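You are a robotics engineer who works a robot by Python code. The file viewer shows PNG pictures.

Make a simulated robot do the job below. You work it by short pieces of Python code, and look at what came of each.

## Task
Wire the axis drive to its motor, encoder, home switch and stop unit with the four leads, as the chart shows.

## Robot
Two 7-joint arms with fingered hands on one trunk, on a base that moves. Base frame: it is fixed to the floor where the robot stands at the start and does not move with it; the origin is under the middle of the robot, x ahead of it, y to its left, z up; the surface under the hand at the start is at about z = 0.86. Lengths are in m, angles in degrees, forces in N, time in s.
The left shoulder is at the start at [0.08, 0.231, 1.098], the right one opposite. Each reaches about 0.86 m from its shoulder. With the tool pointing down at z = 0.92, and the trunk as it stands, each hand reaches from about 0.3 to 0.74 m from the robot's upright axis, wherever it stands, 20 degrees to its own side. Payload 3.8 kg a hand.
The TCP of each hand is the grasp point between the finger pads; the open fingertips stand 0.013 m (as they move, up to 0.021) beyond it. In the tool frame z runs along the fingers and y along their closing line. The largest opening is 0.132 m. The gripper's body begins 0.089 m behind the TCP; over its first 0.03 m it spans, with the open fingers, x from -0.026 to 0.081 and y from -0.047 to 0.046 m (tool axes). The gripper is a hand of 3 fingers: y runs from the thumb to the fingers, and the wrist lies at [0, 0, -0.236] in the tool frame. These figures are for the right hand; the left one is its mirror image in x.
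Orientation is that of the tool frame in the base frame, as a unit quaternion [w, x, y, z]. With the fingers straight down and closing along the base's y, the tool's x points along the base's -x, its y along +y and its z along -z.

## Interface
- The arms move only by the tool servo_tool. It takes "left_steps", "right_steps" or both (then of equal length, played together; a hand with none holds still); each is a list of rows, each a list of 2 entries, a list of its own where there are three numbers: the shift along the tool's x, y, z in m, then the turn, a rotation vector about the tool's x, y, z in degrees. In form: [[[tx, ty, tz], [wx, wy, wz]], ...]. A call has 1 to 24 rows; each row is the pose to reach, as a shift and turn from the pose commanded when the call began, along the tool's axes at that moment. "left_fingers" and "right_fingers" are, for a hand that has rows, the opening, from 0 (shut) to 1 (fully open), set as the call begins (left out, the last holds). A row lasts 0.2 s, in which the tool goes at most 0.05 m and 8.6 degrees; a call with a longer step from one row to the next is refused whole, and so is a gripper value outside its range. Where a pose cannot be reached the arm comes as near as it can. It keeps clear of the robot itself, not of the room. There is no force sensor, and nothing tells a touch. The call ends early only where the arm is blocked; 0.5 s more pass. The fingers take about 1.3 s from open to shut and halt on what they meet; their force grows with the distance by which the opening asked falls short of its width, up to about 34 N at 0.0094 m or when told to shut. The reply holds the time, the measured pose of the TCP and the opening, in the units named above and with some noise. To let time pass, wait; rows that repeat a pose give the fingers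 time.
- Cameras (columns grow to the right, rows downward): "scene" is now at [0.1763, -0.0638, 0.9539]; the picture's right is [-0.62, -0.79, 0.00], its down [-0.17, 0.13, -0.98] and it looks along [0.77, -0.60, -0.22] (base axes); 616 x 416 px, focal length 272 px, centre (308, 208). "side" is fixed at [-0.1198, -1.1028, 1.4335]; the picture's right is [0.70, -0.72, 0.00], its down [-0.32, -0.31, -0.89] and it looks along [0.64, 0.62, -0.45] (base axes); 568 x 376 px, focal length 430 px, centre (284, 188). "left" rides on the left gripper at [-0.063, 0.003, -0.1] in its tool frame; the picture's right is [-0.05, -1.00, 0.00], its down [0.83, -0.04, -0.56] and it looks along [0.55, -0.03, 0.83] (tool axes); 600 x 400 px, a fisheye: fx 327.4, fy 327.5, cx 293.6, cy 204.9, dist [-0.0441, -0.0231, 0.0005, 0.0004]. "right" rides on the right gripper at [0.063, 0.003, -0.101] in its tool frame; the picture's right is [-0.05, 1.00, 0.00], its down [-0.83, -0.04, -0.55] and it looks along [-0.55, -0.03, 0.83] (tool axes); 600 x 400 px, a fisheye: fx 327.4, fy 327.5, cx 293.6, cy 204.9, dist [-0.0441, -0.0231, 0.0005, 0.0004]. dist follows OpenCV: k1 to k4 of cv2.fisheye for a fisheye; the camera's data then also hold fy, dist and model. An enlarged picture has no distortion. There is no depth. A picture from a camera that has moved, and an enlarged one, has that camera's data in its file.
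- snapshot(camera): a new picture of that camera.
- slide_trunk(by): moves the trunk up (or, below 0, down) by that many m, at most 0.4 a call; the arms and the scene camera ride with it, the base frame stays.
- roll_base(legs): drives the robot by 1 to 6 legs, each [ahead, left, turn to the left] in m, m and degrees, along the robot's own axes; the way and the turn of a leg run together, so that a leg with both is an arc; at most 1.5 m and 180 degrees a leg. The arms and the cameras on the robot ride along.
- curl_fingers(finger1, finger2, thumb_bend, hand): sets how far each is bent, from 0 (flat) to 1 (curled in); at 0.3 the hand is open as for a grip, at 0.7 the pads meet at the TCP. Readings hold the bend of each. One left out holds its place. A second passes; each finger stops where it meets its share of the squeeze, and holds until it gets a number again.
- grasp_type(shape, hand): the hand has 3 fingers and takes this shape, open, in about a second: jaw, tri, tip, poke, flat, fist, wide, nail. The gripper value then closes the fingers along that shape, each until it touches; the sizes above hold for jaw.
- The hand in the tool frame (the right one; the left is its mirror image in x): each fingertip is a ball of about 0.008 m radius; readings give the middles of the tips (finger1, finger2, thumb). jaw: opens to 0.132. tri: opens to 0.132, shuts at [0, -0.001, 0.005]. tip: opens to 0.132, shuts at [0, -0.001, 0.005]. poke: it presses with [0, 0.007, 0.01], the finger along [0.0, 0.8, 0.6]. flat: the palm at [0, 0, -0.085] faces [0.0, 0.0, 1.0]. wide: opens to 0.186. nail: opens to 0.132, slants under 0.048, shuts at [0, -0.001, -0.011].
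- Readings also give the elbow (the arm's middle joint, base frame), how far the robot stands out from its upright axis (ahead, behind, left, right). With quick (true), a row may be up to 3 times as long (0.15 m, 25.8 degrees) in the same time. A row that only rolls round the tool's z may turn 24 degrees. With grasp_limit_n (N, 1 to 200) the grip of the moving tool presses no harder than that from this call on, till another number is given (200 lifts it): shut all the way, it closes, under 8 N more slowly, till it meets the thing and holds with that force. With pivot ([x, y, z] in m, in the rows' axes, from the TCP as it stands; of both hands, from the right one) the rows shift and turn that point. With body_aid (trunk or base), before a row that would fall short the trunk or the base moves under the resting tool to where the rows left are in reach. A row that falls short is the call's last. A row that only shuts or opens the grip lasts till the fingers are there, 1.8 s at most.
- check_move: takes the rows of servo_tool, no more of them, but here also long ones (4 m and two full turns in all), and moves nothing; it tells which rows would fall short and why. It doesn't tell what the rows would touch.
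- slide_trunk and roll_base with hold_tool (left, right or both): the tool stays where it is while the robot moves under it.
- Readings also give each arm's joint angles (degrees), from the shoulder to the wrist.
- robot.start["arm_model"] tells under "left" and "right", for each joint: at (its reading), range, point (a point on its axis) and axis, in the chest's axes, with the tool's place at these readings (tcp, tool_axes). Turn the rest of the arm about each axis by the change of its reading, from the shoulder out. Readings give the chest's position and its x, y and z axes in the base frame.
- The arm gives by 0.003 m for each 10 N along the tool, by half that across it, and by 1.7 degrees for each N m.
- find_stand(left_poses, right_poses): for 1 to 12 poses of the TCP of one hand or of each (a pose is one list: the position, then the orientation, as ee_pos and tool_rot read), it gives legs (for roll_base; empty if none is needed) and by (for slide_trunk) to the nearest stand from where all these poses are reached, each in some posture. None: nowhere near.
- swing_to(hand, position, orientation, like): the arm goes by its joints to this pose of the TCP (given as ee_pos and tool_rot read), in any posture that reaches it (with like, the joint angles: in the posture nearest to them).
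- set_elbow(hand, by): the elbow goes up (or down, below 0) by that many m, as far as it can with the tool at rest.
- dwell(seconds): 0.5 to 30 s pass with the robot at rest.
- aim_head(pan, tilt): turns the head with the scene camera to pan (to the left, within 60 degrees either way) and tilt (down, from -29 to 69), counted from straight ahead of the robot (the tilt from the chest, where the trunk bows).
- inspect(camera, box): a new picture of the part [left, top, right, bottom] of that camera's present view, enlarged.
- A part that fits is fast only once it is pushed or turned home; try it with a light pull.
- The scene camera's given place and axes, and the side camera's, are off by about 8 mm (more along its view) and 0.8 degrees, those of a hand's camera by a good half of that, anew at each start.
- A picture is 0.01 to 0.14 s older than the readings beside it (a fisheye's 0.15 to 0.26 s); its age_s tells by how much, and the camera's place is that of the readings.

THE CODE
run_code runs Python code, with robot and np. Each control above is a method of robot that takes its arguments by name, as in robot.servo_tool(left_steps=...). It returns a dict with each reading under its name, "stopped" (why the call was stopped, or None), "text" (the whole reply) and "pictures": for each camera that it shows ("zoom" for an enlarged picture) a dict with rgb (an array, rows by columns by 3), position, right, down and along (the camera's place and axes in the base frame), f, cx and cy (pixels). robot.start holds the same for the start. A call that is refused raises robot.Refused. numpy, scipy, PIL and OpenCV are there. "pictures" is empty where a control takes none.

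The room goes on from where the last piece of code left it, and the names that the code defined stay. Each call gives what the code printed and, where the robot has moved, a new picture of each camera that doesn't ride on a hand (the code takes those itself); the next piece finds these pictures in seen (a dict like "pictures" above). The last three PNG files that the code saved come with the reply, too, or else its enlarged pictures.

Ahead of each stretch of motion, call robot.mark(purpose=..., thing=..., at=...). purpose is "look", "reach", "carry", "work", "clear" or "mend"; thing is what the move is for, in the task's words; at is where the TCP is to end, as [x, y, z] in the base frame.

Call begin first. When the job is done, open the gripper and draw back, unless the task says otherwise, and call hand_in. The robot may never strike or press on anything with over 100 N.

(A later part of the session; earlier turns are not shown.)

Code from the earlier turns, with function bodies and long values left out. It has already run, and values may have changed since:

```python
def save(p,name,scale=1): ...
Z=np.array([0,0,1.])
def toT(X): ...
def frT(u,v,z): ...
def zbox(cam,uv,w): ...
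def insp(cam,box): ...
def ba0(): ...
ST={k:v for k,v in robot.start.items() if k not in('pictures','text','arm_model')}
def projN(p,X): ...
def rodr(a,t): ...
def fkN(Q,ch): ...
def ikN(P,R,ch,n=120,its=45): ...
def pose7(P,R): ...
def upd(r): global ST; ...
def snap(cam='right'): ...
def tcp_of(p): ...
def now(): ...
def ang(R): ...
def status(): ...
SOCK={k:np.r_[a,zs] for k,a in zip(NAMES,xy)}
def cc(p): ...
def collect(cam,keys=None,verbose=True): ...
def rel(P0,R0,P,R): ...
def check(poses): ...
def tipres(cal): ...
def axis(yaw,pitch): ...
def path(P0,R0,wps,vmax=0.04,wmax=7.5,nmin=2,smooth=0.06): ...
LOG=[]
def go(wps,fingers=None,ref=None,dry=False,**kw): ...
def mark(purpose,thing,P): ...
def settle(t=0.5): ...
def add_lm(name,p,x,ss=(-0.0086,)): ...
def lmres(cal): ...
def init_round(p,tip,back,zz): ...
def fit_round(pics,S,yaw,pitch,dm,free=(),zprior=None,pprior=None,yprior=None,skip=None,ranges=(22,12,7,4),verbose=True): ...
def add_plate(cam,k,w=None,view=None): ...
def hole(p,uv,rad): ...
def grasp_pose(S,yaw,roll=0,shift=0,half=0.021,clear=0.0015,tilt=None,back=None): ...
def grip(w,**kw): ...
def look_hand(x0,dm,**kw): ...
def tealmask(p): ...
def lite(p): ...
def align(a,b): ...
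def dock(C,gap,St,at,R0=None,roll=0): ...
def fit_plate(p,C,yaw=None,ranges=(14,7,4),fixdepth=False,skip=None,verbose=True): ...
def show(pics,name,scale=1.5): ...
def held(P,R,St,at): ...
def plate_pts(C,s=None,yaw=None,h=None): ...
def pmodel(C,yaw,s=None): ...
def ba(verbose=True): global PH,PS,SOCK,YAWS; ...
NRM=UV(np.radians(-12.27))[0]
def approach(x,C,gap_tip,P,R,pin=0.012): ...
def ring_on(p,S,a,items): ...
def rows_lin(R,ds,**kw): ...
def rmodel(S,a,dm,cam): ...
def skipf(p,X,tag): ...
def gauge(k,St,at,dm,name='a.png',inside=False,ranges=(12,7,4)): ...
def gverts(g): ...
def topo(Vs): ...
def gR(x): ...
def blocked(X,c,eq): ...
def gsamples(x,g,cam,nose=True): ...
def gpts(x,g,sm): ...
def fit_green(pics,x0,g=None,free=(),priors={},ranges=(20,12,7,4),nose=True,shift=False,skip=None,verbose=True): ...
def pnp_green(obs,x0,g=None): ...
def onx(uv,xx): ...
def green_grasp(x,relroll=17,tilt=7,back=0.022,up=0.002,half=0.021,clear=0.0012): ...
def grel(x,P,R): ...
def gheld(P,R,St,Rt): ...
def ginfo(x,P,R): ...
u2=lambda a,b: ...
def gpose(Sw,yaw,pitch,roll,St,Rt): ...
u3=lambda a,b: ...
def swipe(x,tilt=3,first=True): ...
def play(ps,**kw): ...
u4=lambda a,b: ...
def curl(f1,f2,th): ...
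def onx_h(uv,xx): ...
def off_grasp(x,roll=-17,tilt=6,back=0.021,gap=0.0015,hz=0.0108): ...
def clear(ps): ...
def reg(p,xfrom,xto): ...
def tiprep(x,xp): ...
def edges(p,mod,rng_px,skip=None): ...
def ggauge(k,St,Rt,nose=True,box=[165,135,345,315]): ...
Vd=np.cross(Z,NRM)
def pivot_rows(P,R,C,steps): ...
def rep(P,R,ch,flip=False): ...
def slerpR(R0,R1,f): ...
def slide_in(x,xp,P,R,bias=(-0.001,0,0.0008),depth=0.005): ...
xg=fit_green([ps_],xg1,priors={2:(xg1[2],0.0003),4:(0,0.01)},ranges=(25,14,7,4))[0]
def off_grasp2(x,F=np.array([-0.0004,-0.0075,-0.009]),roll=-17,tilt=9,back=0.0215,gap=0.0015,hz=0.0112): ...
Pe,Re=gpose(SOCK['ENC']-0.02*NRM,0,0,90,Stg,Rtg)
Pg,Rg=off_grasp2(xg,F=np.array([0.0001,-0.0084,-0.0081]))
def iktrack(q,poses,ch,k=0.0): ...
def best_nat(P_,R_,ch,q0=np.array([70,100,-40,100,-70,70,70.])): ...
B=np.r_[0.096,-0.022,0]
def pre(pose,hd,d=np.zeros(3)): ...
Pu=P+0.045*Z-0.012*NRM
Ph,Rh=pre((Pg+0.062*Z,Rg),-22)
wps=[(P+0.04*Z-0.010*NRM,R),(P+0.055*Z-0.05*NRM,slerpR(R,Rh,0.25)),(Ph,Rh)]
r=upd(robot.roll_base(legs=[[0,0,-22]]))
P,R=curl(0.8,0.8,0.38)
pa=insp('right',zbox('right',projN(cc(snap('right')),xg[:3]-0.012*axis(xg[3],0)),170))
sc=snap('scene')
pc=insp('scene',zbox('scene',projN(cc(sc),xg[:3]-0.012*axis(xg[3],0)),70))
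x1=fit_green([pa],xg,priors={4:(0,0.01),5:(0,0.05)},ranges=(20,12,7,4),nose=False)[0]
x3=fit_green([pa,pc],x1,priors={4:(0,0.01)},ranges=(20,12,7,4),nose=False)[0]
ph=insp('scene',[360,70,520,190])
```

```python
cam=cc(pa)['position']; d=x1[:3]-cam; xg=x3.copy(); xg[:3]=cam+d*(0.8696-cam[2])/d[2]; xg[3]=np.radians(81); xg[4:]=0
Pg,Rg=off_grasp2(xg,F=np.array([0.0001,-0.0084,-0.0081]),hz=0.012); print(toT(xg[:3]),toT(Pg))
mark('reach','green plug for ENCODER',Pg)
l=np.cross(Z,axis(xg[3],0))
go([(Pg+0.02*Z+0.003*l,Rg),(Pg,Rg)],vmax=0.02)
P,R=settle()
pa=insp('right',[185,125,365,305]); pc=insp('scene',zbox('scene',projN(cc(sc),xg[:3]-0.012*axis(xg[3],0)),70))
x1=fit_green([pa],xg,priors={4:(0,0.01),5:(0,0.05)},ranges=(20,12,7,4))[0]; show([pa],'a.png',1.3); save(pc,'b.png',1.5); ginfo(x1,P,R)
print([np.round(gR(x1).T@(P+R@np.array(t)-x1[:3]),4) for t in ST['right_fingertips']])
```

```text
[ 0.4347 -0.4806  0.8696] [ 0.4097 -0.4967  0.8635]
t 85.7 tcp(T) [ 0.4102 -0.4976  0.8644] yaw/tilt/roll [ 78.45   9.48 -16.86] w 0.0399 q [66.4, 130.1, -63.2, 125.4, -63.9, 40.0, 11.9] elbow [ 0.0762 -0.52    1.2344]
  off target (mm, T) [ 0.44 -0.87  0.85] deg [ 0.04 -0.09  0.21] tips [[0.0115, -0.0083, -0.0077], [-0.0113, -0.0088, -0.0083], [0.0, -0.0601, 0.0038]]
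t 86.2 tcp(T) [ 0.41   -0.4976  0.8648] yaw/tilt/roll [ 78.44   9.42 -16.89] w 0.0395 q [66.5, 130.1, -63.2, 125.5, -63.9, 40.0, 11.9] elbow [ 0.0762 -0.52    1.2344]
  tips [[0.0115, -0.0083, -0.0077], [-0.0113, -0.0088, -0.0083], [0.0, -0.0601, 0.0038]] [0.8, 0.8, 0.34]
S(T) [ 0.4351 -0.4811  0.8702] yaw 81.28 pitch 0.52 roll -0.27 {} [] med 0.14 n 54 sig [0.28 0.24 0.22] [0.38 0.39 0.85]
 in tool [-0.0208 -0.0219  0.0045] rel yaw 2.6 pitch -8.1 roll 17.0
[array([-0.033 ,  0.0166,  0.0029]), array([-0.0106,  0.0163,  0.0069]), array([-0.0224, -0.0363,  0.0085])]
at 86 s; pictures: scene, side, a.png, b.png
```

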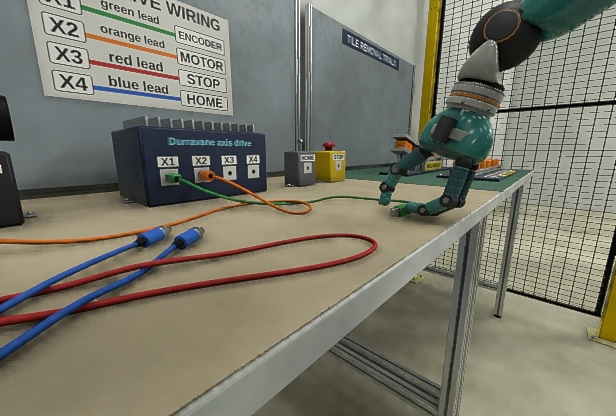

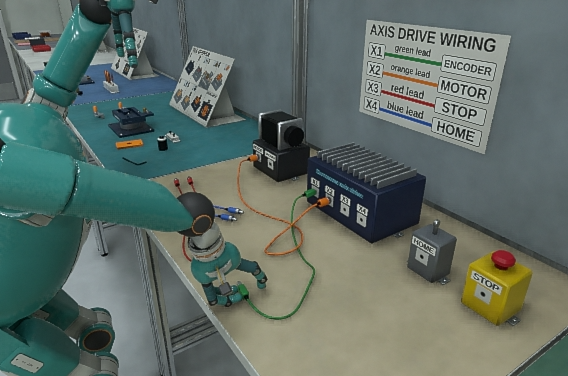

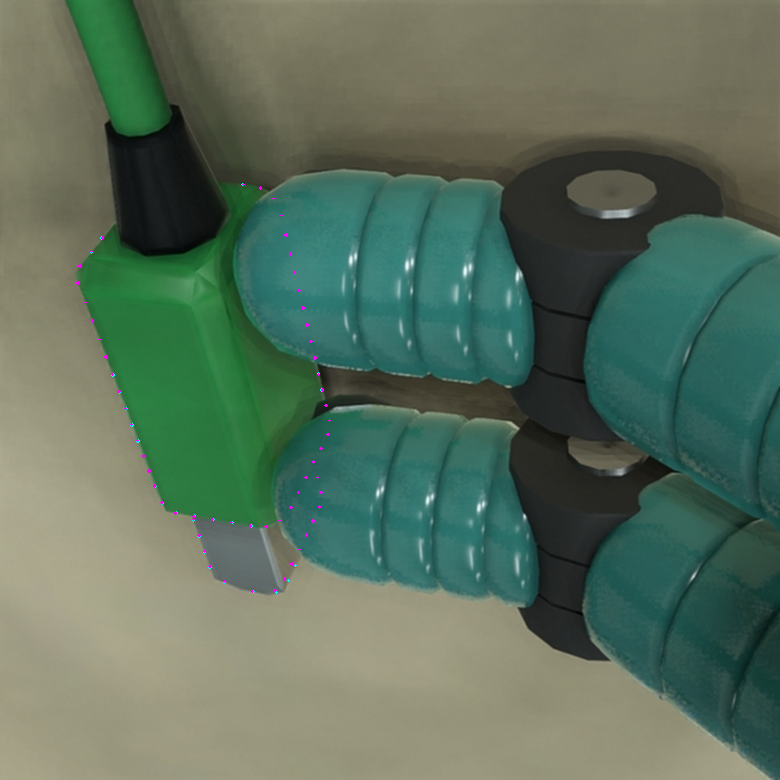

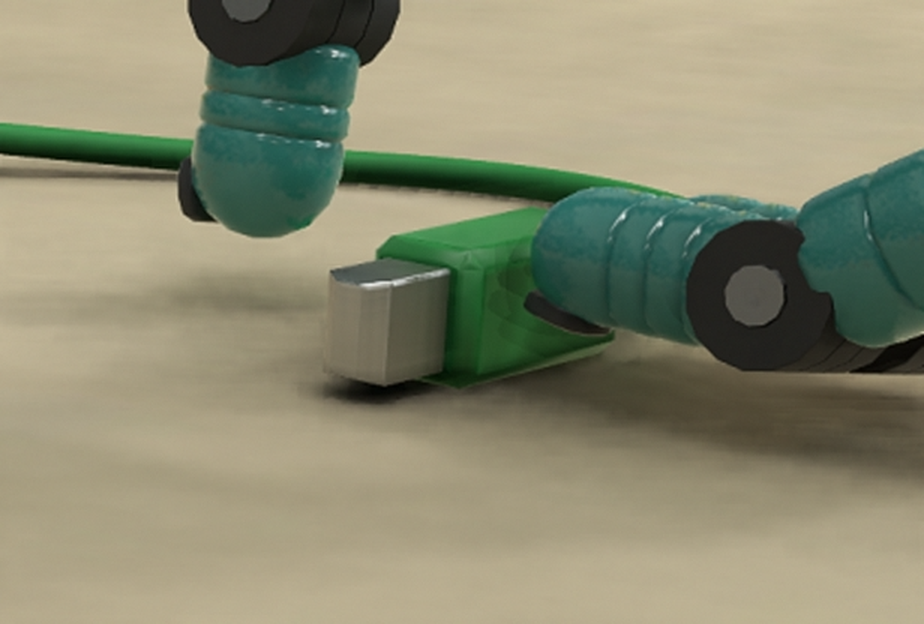

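```python
r=upd(robot.curl_fingers(thumb_bend=0.75,hand='right')); LOG.append(r['text']); P,R=status(); print(ST['right_fingertips'],ST['right_bend'])
pa=insp('right',[185,125,365,305]); pc=insp('scene',zbox('scene',projN(cc(sc),xg[:3]-0.012*axis(xg[3],0)),70))
x0=x1.copy(); x0[:3]+=0.007*l
x2=fit_green([pa],x0,priors={4:(0,0.05)},ranges=(30,20,12,7,4))[0]; show([pa],'a.png',1.3); save(pc,'b.png',1.5); Stg,Rtg=ginfo(x2,P,R)
print([np.round(gR(x2).T@(P+R@np.array(t)-x2[:3]),4) for t in ST['right_fingertips']])
```

```text
t 87.5 tcp(T) [ 0.4129 -0.498   0.8695] yaw/tilt/roll [ 78.5    9.34 -17.89] w 0.0146 q [66.9, 130.5, -63.0, 125.3, -63.7, 39.7, 11.7] elbow [ 0.0758 -0.5196  1.2314]
[[0.0117, -0.0046, -0.0064], [-0.0118, -0.0041, -0.0067], [0.0003, -0.0275, 0.0083]] [0.78, 0.78, 0.64]
S(T) [ 0.4321 -0.4792  0.8687] yaw 82.07 pitch 1.57 roll -0.13 {} [] med 0.18 n 31 sig [0.43 0.47 0.38] [0.86 0.94 1.51]
 in tool [-0.0211 -0.0141  0.0089] rel yaw 2.9 pitch -6.7 roll 18.2
[array([-0.0338,  0.0142,  0.0074]), array([-0.0105,  0.0144,  0.0105]), array([-0.022 , -0.0123,  0.002 ])]
at 87 s; pictures: scene, side, a.png, b.png
```

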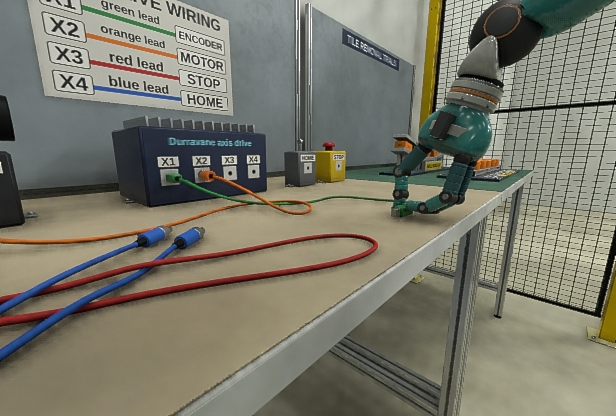

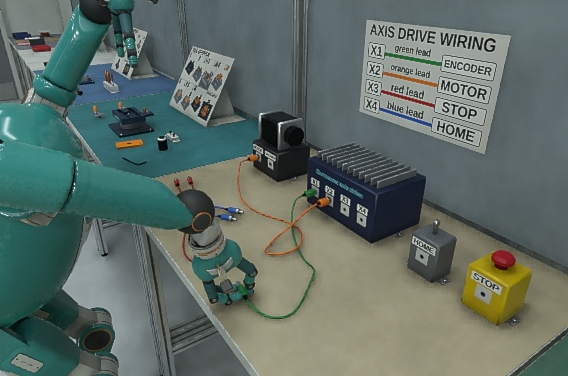

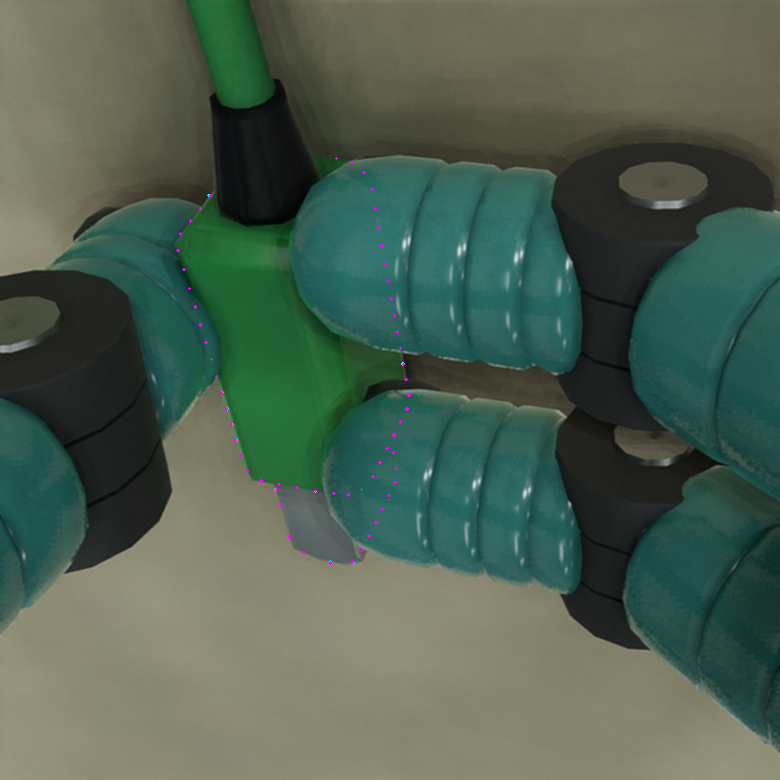

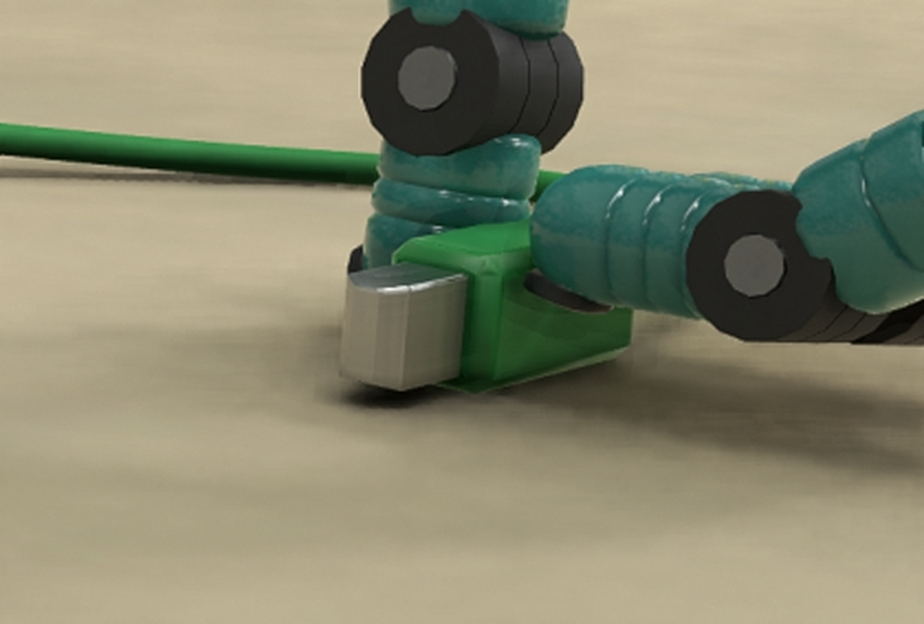

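```python
Pe,Re=gpose(SOCK['ENC']-0.02*NRM,0,0,90,Stg,Rtg)
mark('carry','green plug to ENCODER',Pe)
go([(P+0.055*Z+0.012*NRM,slerpR(R,Re,0.06))],vmax=0.015)
P,R=settle()
sc=snap('scene'); x0=gheld(P,R,Stg,Rtg)
pa=insp('right',[185,125,365,305]); pc=insp('scene',zbox('scene',projN(cc(sc),x0[:3]-0.012*axis(x0[3],0)),70))
x2=fit_green([pa],x0,priors={4:(x0[4],0.05)},ranges=(30,20,12,7,4))[0]; show([pa],'a.png',1.3); save(pc,'b.png',1.5); Stg,Rtg=ginfo(x2,P,R)
print([np.round(gR(x2).T@(P+R@np.array(t)-x2[:3]),4) for t in ST['right_fingertips']])
```

```text
t 88.8 tcp(T) [ 0.4214 -0.4965  0.9177] yaw/tilt/roll [ 73.69  12.74 -12.34] w 0.0145 q [69.4, 129.5, -55.5, 118.5, -54.5, 54.8, 13.1] elbow [ 0.0762 -0.5213  1.2328]
  off target (mm, T) [-3.55  1.5  -6.88] deg [ 0.38  0.68 -0.17] tips [[0.0117, -0.0046, -0.0064], [-0.0118, -0.0041, -0.0067], [0.0003, -0.0275, 0.0083]]
t 89.3 tcp(T) [ 0.4214 -0.4966  0.9175] yaw/tilt/roll [ 73.72  12.73 -12.39] w 0.0145 q [69.4, 129.5, -55.5, 118.5, -54.5, 54.7, 13.1] elbow [ 0.0762 -0.5213  1.2328]
  tips [[0.0117, -0.0046, -0.0064], [-0.0118, -0.0041, -0.0067], [0.0003, -0.0275, 0.0083]] [0.78, 0.78, 0.64]
S(T) [ 0.4422 -0.4788  0.9164] yaw 77.84 pitch 6.66 roll 4.30 {} [] med 0.19 n 34 sig [0.46 0.47 0.37] [0.73 1.1  1.53]
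 in tool [-0.0214 -0.0144  0.0092] rel yaw 2.6 pitch -5.3 roll 17.3
[array([-0.034 ,  0.0145,  0.0086]), array([-0.0106,  0.0147,  0.0111]), array([-0.0223, -0.0119,  0.0025])]
at 89 s; pictures: scene, side, a.png, b.png
```

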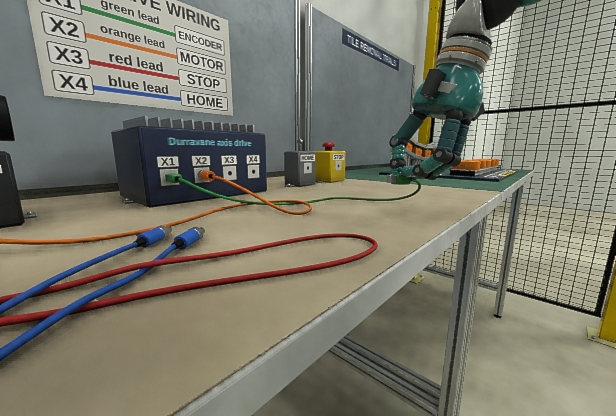

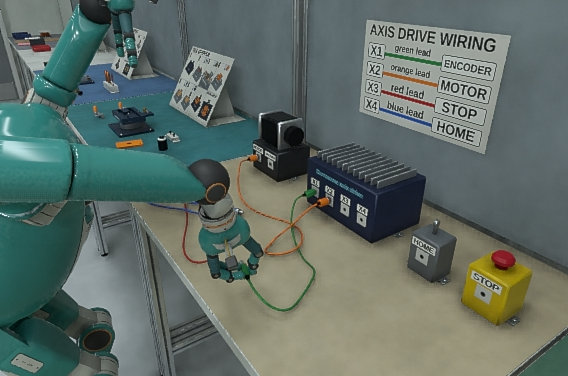

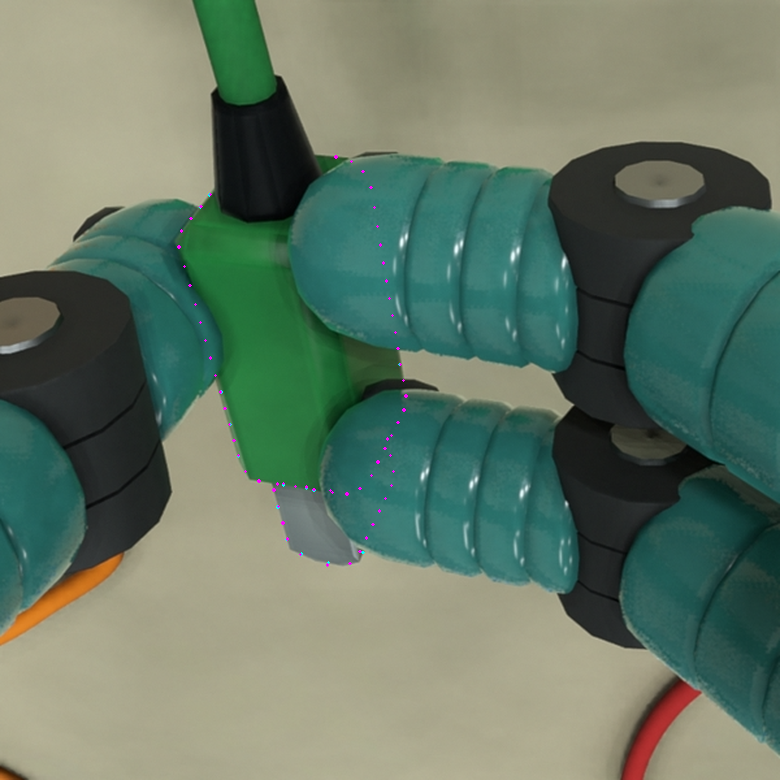

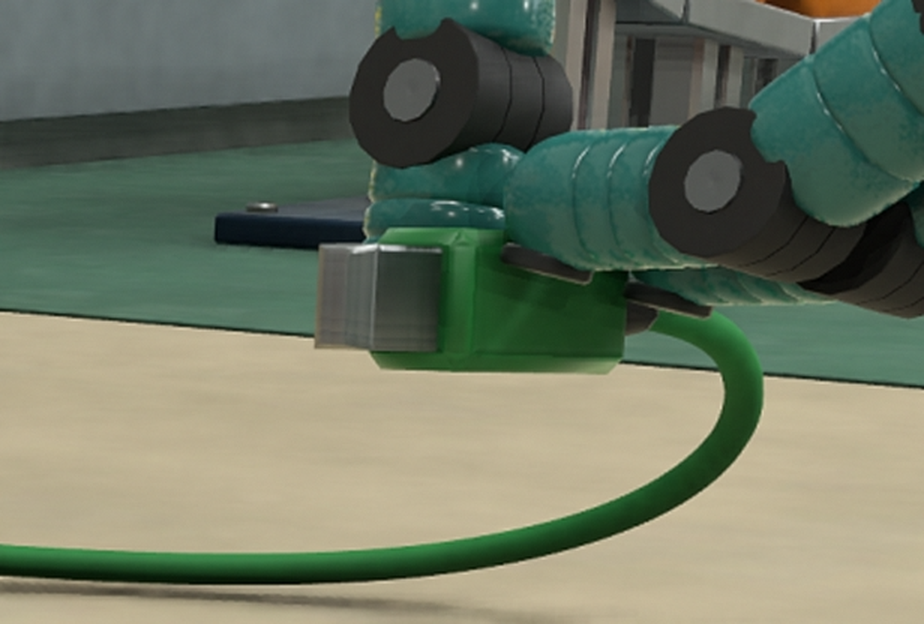

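```python
CE=SOCK['ENC']+np.array([0,0,-0.0015])
Pe,Re=gpose(CE-0.022*NRM,-1.5,1.5,90,Stg,Rtg); Pf,Rf=gpose(CE,-1.5,1.5,90,Stg,Rtg)
print(toT(Pe),'wrist at home',toT(Pf+Rf@np.array([0,0,-.236]))); clear([(Pf,Rf)])
wps=[(frT(0.53,-0.46,0.975),slerpR(R,Re,0.35)),(frT(0.645,-0.34,0.99),slerpR(R,Re,0.78)),(frT(0.69,-0.17,0.985),Re),(Pe-0.012*NRM+0.025*Z-0.005*Vd,Re),(Pe,Re)]
ps=go(wps,dry=True,vmax=0.034,wmax=7.5,smooth=0.04); clear(ps)
for p,r in ps: print(np.round(toT(p),3),np.round(np.degrees(gheld(p,r,Stg,Rtg)[3:])),'wrist',np.round(toT(p+r@np.array([0,0,-.236])),3))
```

```text
[ 0.7241 -0.0689  0.9276] wrist at home [ 0.7165 -0.2924  0.9971]
  clearance: face 0.0005 (f hub), table 0.0172 (thumb knuckle)
22 every row is in reach
right fingertips at the last pose, as now bent (base frame): [[0.681, -0.225, 0.926], [0.704, -0.234, 0.926], [0.695, -0.223, 0.9]]
  clearance: face 0.0225 (f hub), table 0.0172 (thumb knuckle)
[ 0.434 -0.492  0.924] [75.  9.  7.] wrist [ 0.38  -0.537  1.149]
[ 0.455 -0.485  0.935] [70. 12. 13.] wrist [ 0.413 -0.545  1.16 ]
[ 0.476 -0.478  0.946] [65. 15. 18.] wrist [ 0.445 -0.553  1.168]
[ 0.497 -0.471  0.957] [60. 17. 24.] wrist [ 0.475 -0.562  1.174]
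[ 0.517 -0.463  0.967] [54. 19. 30.] wrist [ 0.504 -0.57   1.177]
[ 0.537 -0.45   0.974] [48. 20. 37.] wrist [ 0.53  -0.573  1.176]
[ 0.555 -0.433  0.978] [42. 20. 43.] wrist [ 0.554 -0.572  1.169]
[ 0.573 -0.415  0.981] [36. 20. 49.] wrist [ 0.575 -0.568  1.16 ]
[ 0.591 -0.396  0.983] [30. 19. 56.] wrist [ 0.594 -0.563  1.15 ]
[ 0.609 -0.377  0.985] [24. 18. 62.] wrist [ 0.612 -0.557  1.138]
[ 0.627 -0.358  0.988] [19. 16. 68.] wrist [ 0.627 -0.549  1.125]
[ 0.642 -0.335  0.989] [14. 13. 73.] wrist [ 0.638 -0.536  1.113]
[ 0.653 -0.307  0.989] [10. 11. 77.] wrist [ 0.645 -0.514  1.101]
[ 0.662 -0.276  0.988] [ 7.  9. 80.] wrist [ 0.65  -0.488  1.091]
[ 0.67  -0.245  0.987] [ 5.  7. 83.] wrist [ 0.654 -0.461  1.08 ]
[ 0.679 -0.213  0.986] [ 2.  5. 86.] wrist [ 0.657 -0.433  1.069]
[ 0.687 -0.182  0.984] [-0.  3. 88.] wrist [ 0.66  -0.404  1.058]
[ 0.694 -0.151  0.977] [-1.  2. 90.] wrist [ 0.665 -0.374  1.048]
[ 0.701 -0.121  0.968] [-1.  2. 90.] wrist [ 0.672 -0.344  1.038]
[ 0.709 -0.093  0.956] [-1.  2. 90.] wrist [ 0.68  -0.317  1.025]
[ 0.719 -0.074  0.937] [-1.  1. 90.] wrist [ 0.69  -0.298  1.006]
[ 0.724 -0.069  0.928] [-1.  1. 90.] wrist [ 0.694 -0.292  0.997]
at 89 s; pictures: scene, side
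```

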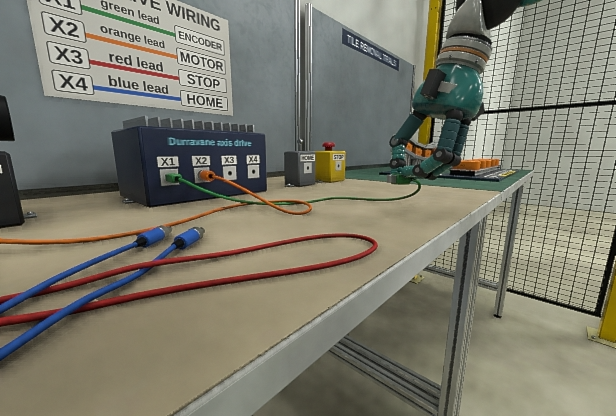

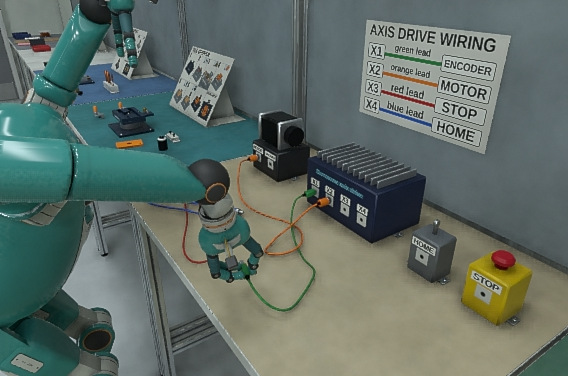

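```python
mark('carry','green plug to ENCODER',Pe)
go(wps,vmax=0.034,wmax=7.5,smooth=0.04)
r=upd(robot.aim_head(pan=-3,tilt=12.4)); LOG.append(r['text']); status(); print(ST['right_fingertips'],ST['right_bend'])
P,R,x,xp,St2,Rt2=ggauge('ENC',Stg,Rtg,nose=True)
```

```text
t 94.1 tcp(T) [ 0.7253 -0.0692  0.9281] yaw/tilt/roll [-6.    1.33 72.7 ] w 0.0146 q [90.9, 41.8, -50.4, 62.8, -43.5, 59.7, 104.8] elbow [ 0.416  -0.4018  0.988 ]
  off target (mm, T) [ 1.17 -0.3   0.48] deg [-0.1   0.27  0.09] tips [[0.0117, -0.0046, -0.0064], [-0.0118, -0.0041, -0.0067], [0.0003, -0.0275, 0.0083]]
t 95.5 tcp(T) [ 0.7252 -0.0695  0.9281] yaw/tilt/roll [-6.06  1.32 72.66] w 0.0146 q [90.9, 41.9, -50.5, 62.9, -43.5, 59.6, 104.9] elbow [ 0.4182 -0.4009  0.9851]
[[0.0117, -0.0046, -0.0064], [-0.0118, -0.0041, -0.0067], [0.0003, -0.0275, 0.0083]] [0.78, 0.78, 0.64]
 plate right [ 0.7688 -0.0686  0.9106] vs map (mm) [ 0.29  0.19 -0.15] yaw -12.31 med 0.06 n 40
 plate scene [ 0.7681 -0.0673  0.9132] vs map (mm) [ 0.03 -0.21  0.3 ] yaw -12.32 med 0.13 n 37
S(T) [ 0.7468 -0.0682  0.9119] yaw -1.56 pitch 1.05 roll 89.36 {} [] med 0.31 n 35 sig [0.61 0.24 0.23] [1.14 0.66 1.53]
 tip - socket (mm,T) [-9.94  0.04  1.45] shoulder [-21.93   0.36   1.23]
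S(T) [ 0.7458 -0.0688  0.9122] yaw 0.54 pitch -0.69 roll 88.00 {} [] med 0.48 n 56 sig [0.11 0.07 0.08] [0.23 0.26 0.92]
 in tool [-0.0202 -0.0143  0.008 ] rel yaw 1.3 pitch -7.8 roll 15.4
 tip - socket (mm,T) [-10.98  -0.11   1.4 ] shoulder [-22.98  -0.22   1.55]
at 96 s; pictures: scene, side, a.png, b.png
```

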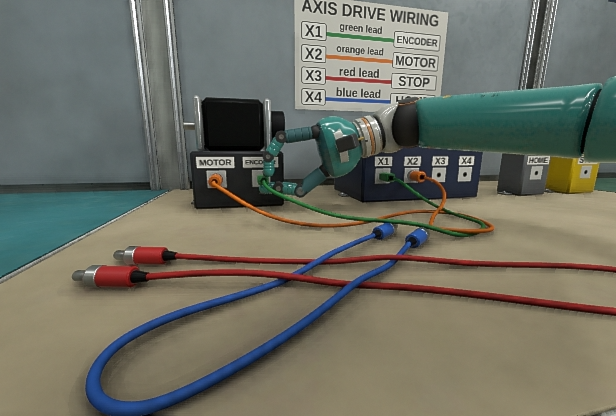

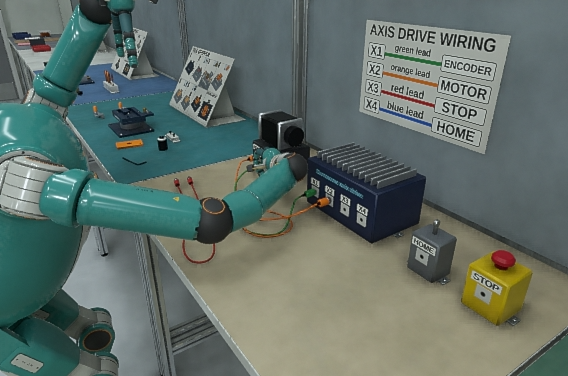

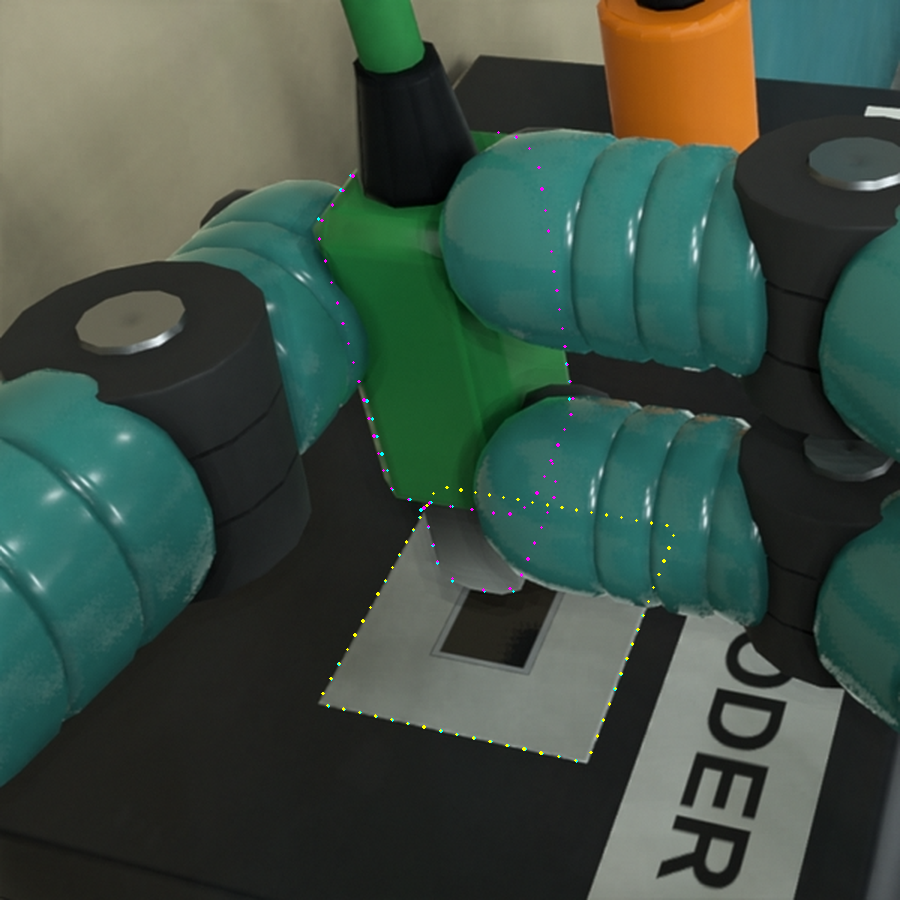

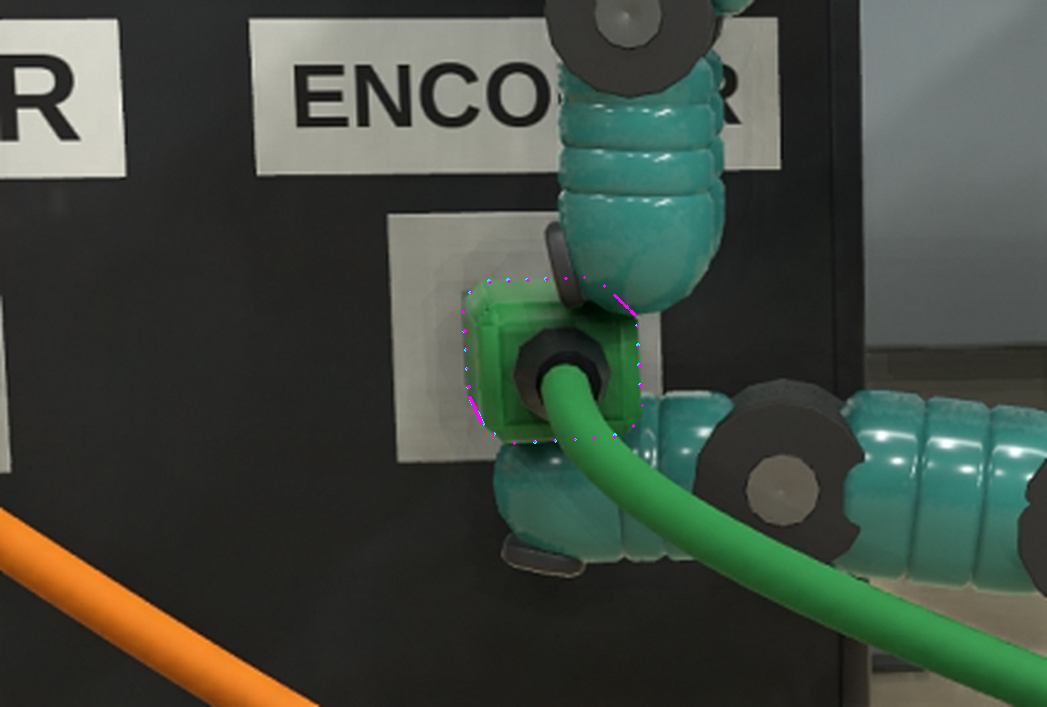

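```python
mark('work','green plug into ENCODER',P+0.0225*NRM)
rows_lin(R,[0.004*NRM-0.0009*Z,0.008*NRM-0.0014*Z,0.008*NRM-0.0014*Z])
P,R,x,xp,St2,Rt2=ggauge('ENC',St2,Rt2,nose=True)
```

```text
t 96.4 tcp(T) [ 0.7334 -0.0685  0.9271] yaw/tilt/roll [-5.9   1.38 72.75] w 0.0146 q [92.0, 40.3, -50.4, 59.2, -43.3, 61.3, 103.5] elbow [ 0.4225 -0.3894  0.9895]
  asked (mm,T) [ 8.   0.  -1.4] went [ 8.18  0.98 -1.03] tips [[0.0117, -0.0046, -0.0064], [-0.0118, -0.0041, -0.0067], [0.0003, -0.0275, 0.0083]]
 plate right [ 0.7686 -0.0672  0.9108] vs map (mm) [ 0.42  0.29 -0.19] yaw -12.33 med 0.06 n 33
 plate scene [ 0.7681 -0.0672  0.9132] vs map (mm) [ 0.03 -0.13  0.29] yaw -12.32 med 0.13 n 35
S(T) [ 0.7552 -0.067   0.9108] yaw -1.78 pitch 1.27 roll 89.92 {} [] med 0.18 n 35 sig [0.61 0.25 0.23] [1.15 0.68 1.54]
 tip - socket (mm,T) [-1.36 -0.15  0.22] shoulder [-13.35   0.23  -0.05]
S(T) [ 0.7544 -0.0674  0.9114] yaw 0.58 pitch 0.79 roll 86.44 {} [] med 0.85 n 55 sig [0.14 0.09 0.13] [0.32 0.47 1.18]
 in tool [-0.0206 -0.014   0.0083] rel yaw 2.7 pitch -7.3 roll 13.9
 tip - socket (mm,T) [-2.21 -0.04  0.71] shoulder [-14.2   -0.16   0.54]
at 96 s; pictures: scene, side, a.png, b.png
```

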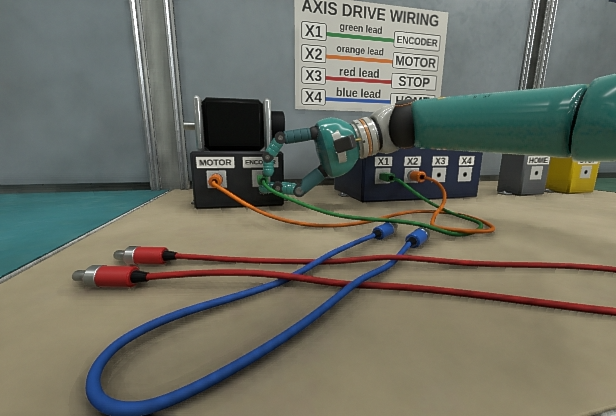

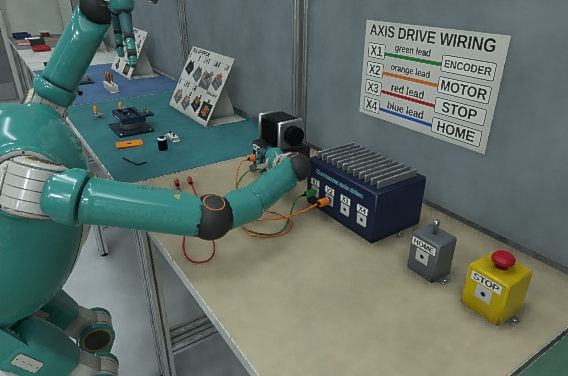

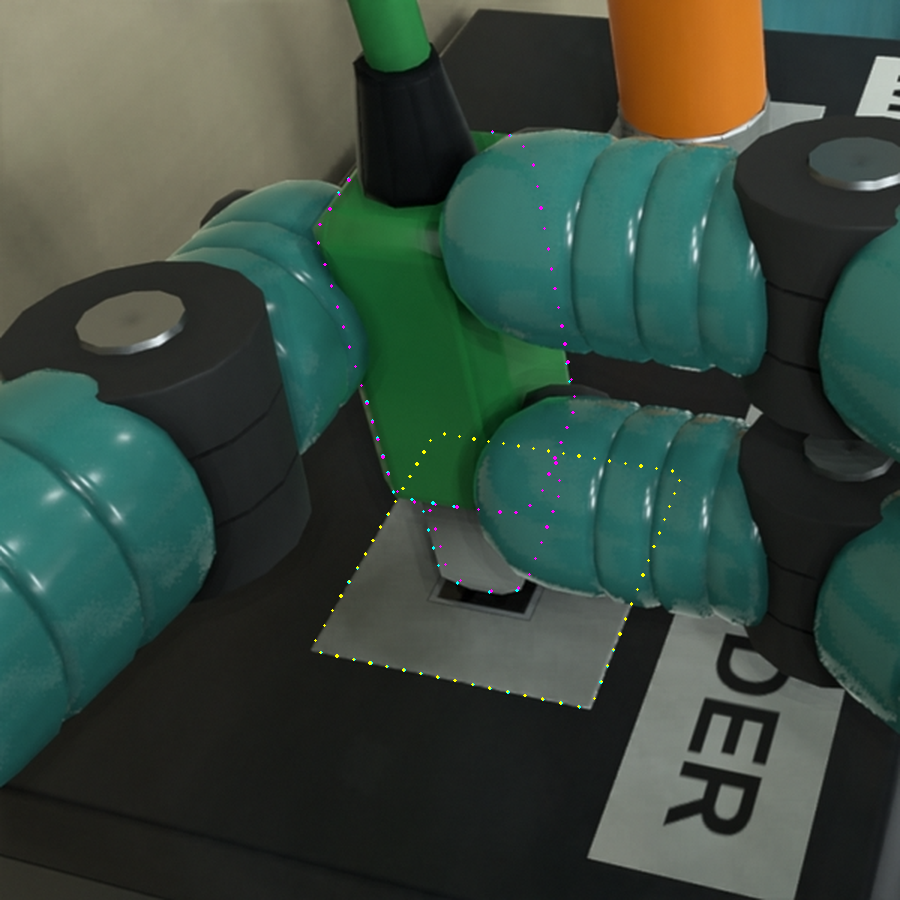

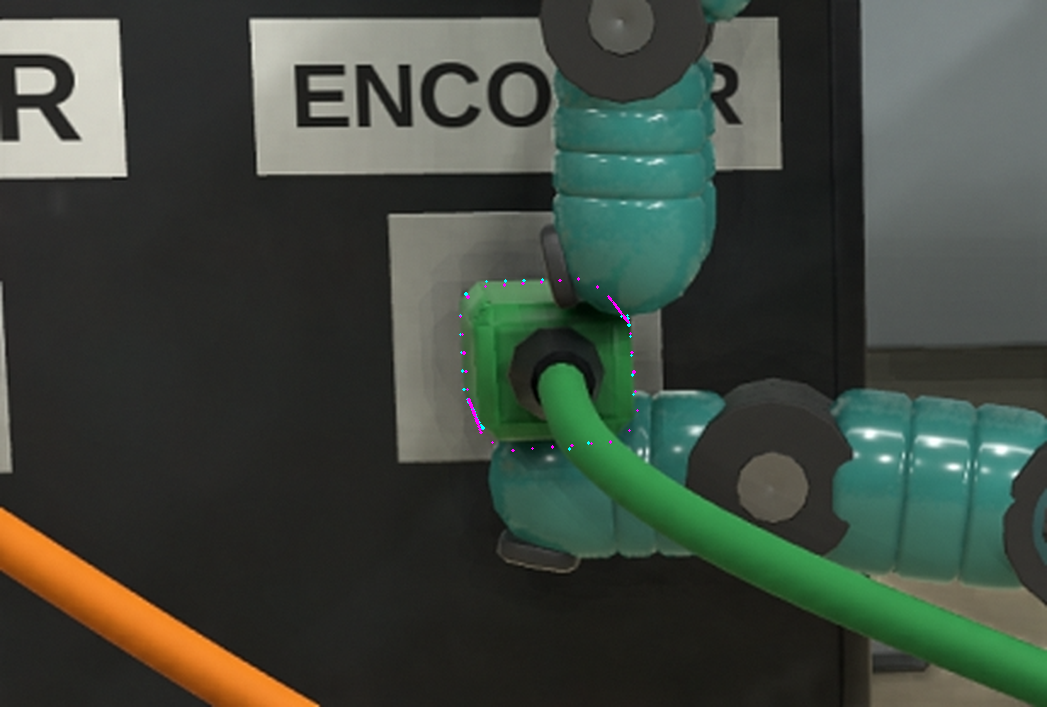

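```python
P0=P.copy(); rows_lin(R,[0.002*NRM-0.0003*Z,0.0045*NRM-0.0003*Z,0.007*NRM-0.0003*Z]); P,R=now(); lag=0.007-(P-P0)@NRM; print('lag',lag)
if lag<0.0025:
    rows_lin(R,[0.004*NRM,0.008*NRM,0.0125*NRM,0.0125*NRM])
P,R,x,xp,St2,Rt2=ggauge('ENC',St2,Rt2,nose=False)
```

```text
t 97.5 tcp(T) [ 0.7406 -0.0687  0.9272] yaw/tilt/roll [-6.65  0.61 72.77] w 0.0146 q [92.8, 39.0, -50.5, 56.1, -43.1, 62.7, 102.6] elbow [ 0.4269 -0.3832  0.9916]
  asked (mm,T) [ 7.   0.  -0.3] went [ 7.19 -0.14  0.07] tips [[0.0117, -0.0046, -0.0064], [-0.0118, -0.0041, -0.0067], [0.0003, -0.0275, 0.0083]]
lag -0.0001901293374792206
t 98.3 tcp(T) [ 0.7483 -0.0674  0.9271] yaw/tilt/roll [-7.19 -0.34 72.71] w 0.0147 q [94.6, 36.7, -50.5, 50.4, -42.7, 65.5, 100.9] elbow [ 0.432  -0.3664  0.9943]
  asked (mm,T) [12.5   0.01  0.  ] went [ 7.79  1.3  -0.11] tips [[0.0117, -0.0046, -0.0064], [-0.0123, -0.0053, -0.0063], [-0.0001, -0.0281, 0.0082]]
 plate right [ 0.7722 -0.0662  0.9106] vs map (mm) [ 2.12  1.79 -1.4 ] yaw -12.38 med 0.10 n 35
 plate scene [ 0.7681 -0.0672  0.9132] vs map (mm) [ 0.03 -0.14  0.28] yaw -12.34 med 0.13 n 35
S(T) [ 0.7699 -0.0655  0.9104] yaw -0.62 pitch 0.84 roll 88.83 {} [] med 0.12 n 25 sig [1.23 0.32 0.4 ] [3.26 1.66 2.93]
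 tip - socket (mm,T) [ 9.61  0.59 -0.03] shoulder [-2.38  0.72 -0.2 ]
S(T) [ 0.7688 -0.0661  0.9111] yaw 2.04 pitch 0.29 roll 89.36 {} [] med 0.24 n 45 sig [0.09 0.07 0.08] [0.34 0.33 0.99]
 in tool [-0.0201 -0.0141  0.0083] rel yaw 3.0 pitch -8.4 roll 16.9
 tip - socket (mm,T) [8.51 0.57 0.56] shoulder [-3.49  0.15  0.5 ]
at 98 s; pictures: scene, side, a.png, b.png
```

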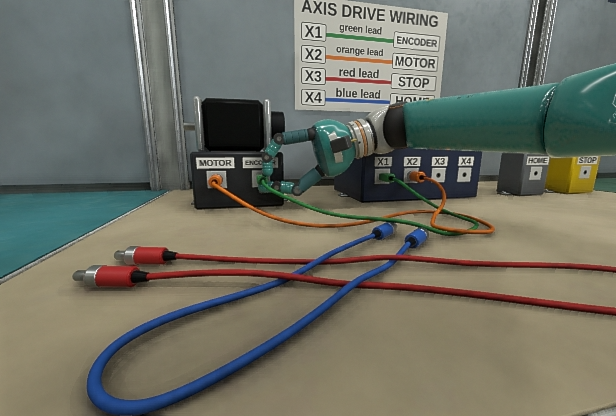

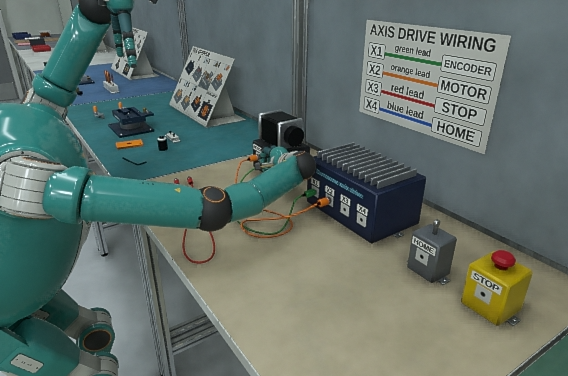

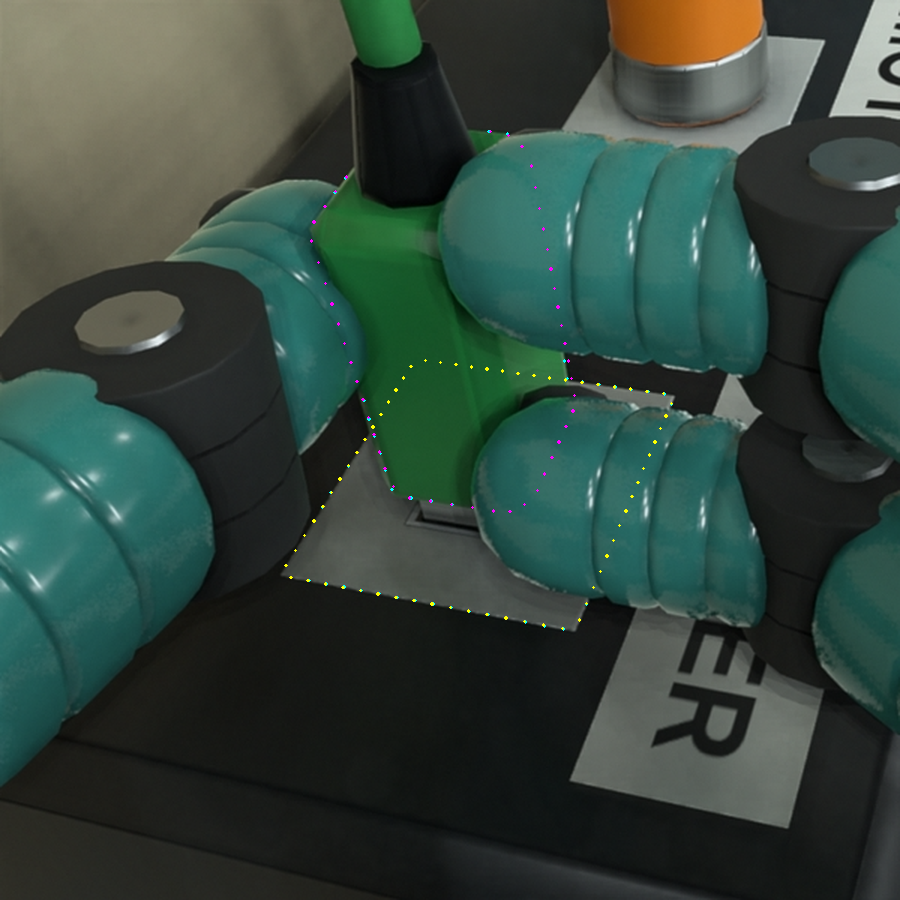

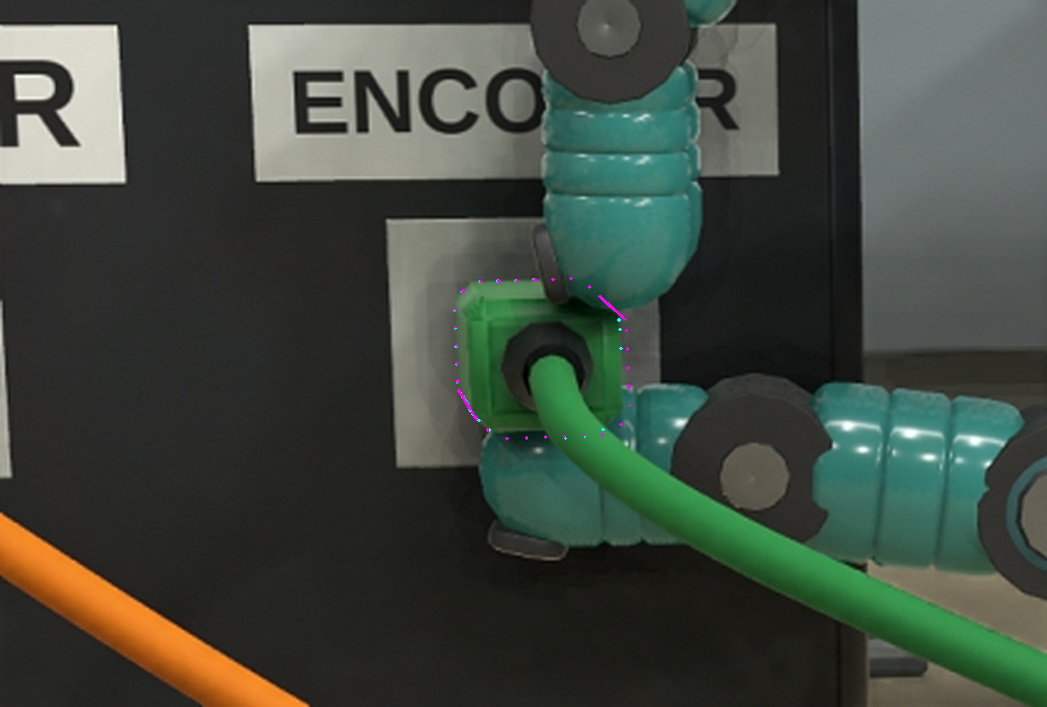

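```python
print('wrist',toT(P+R@np.array([0,0,-.236])))
ps=pivot_rows(P,R,x[:3]+0.003*NRM,[(0.002*NRM,-0.6,0.4),(0.0035*NRM,-1.0,0.7),(0.0035*NRM,-1.0,0.7)])
P0=P.copy(); P,R=play(ps); print('went',toT(P-P0)*1000, ST['right_fingertips'],'wrist',toT(P+R@np.array([0,0,-.236])))
P,R,x,xp,St2,Rt2=ggauge('ENC',St2,Rt2,nose=False)
```

```text
wrist [ 0.7215 -0.2911  0.9972]
t 99.0 tcp(T) [ 0.7489 -0.0668  0.9256] yaw/tilt/roll [-6.97  0.58 72.74] w 0.0147 q [94.2, 37.0, -50.5, 51.4, -42.9, 64.2, 101.2] elbow [ 0.4322 -0.3712  0.9941]
  off [-2.74  0.12 -1.17]
went [ 0.5509  0.5358 -1.4555] [[0.0117, -0.0046, -0.0064], [-0.0124, -0.005, -0.0078], [-0.0001, -0.0281, 0.0082]] wrist [ 0.7192 -0.2902  0.9956]
 plate right [ 0.7695 -0.0664  0.909 ] vs map (mm) [-1.04 -0.91  0.56] yaw -12.31 med 0.10 n 29
 plate scene [ 0.7681 -0.0673  0.9132] vs map (mm) [ 0.02 -0.2   0.3 ] yaw -12.33 med 0.07 n 34
S(T) [ 0.7703 -0.0658  0.909 ] yaw -1.67 pitch 0.96 roll 87.69 {} [] med 0.35 n 25 sig [1.41 0.5  0.46] [3.43 1.86 3.33]
 tip - socket (mm,T) [12.83  0.3   0.19] shoulder [ 0.83  0.65 -0.02]
S(T) [ 0.7694 -0.0663  0.9092] yaw 0.29 pitch -0.62 roll 88.57 {} [] med 0.20 n 48 sig [0.1  0.07 0.09] [0.23 0.28 0.83]
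 in tool [-0.0202 -0.0147  0.0079] rel yaw 1.6 pitch -7.7 roll 15.9
 tip - socket (mm,T) [11.9   0.21  0.08] shoulder [-0.1   0.15  0.21]
at 99 s; pictures: scene, side, a.png, b.png
```

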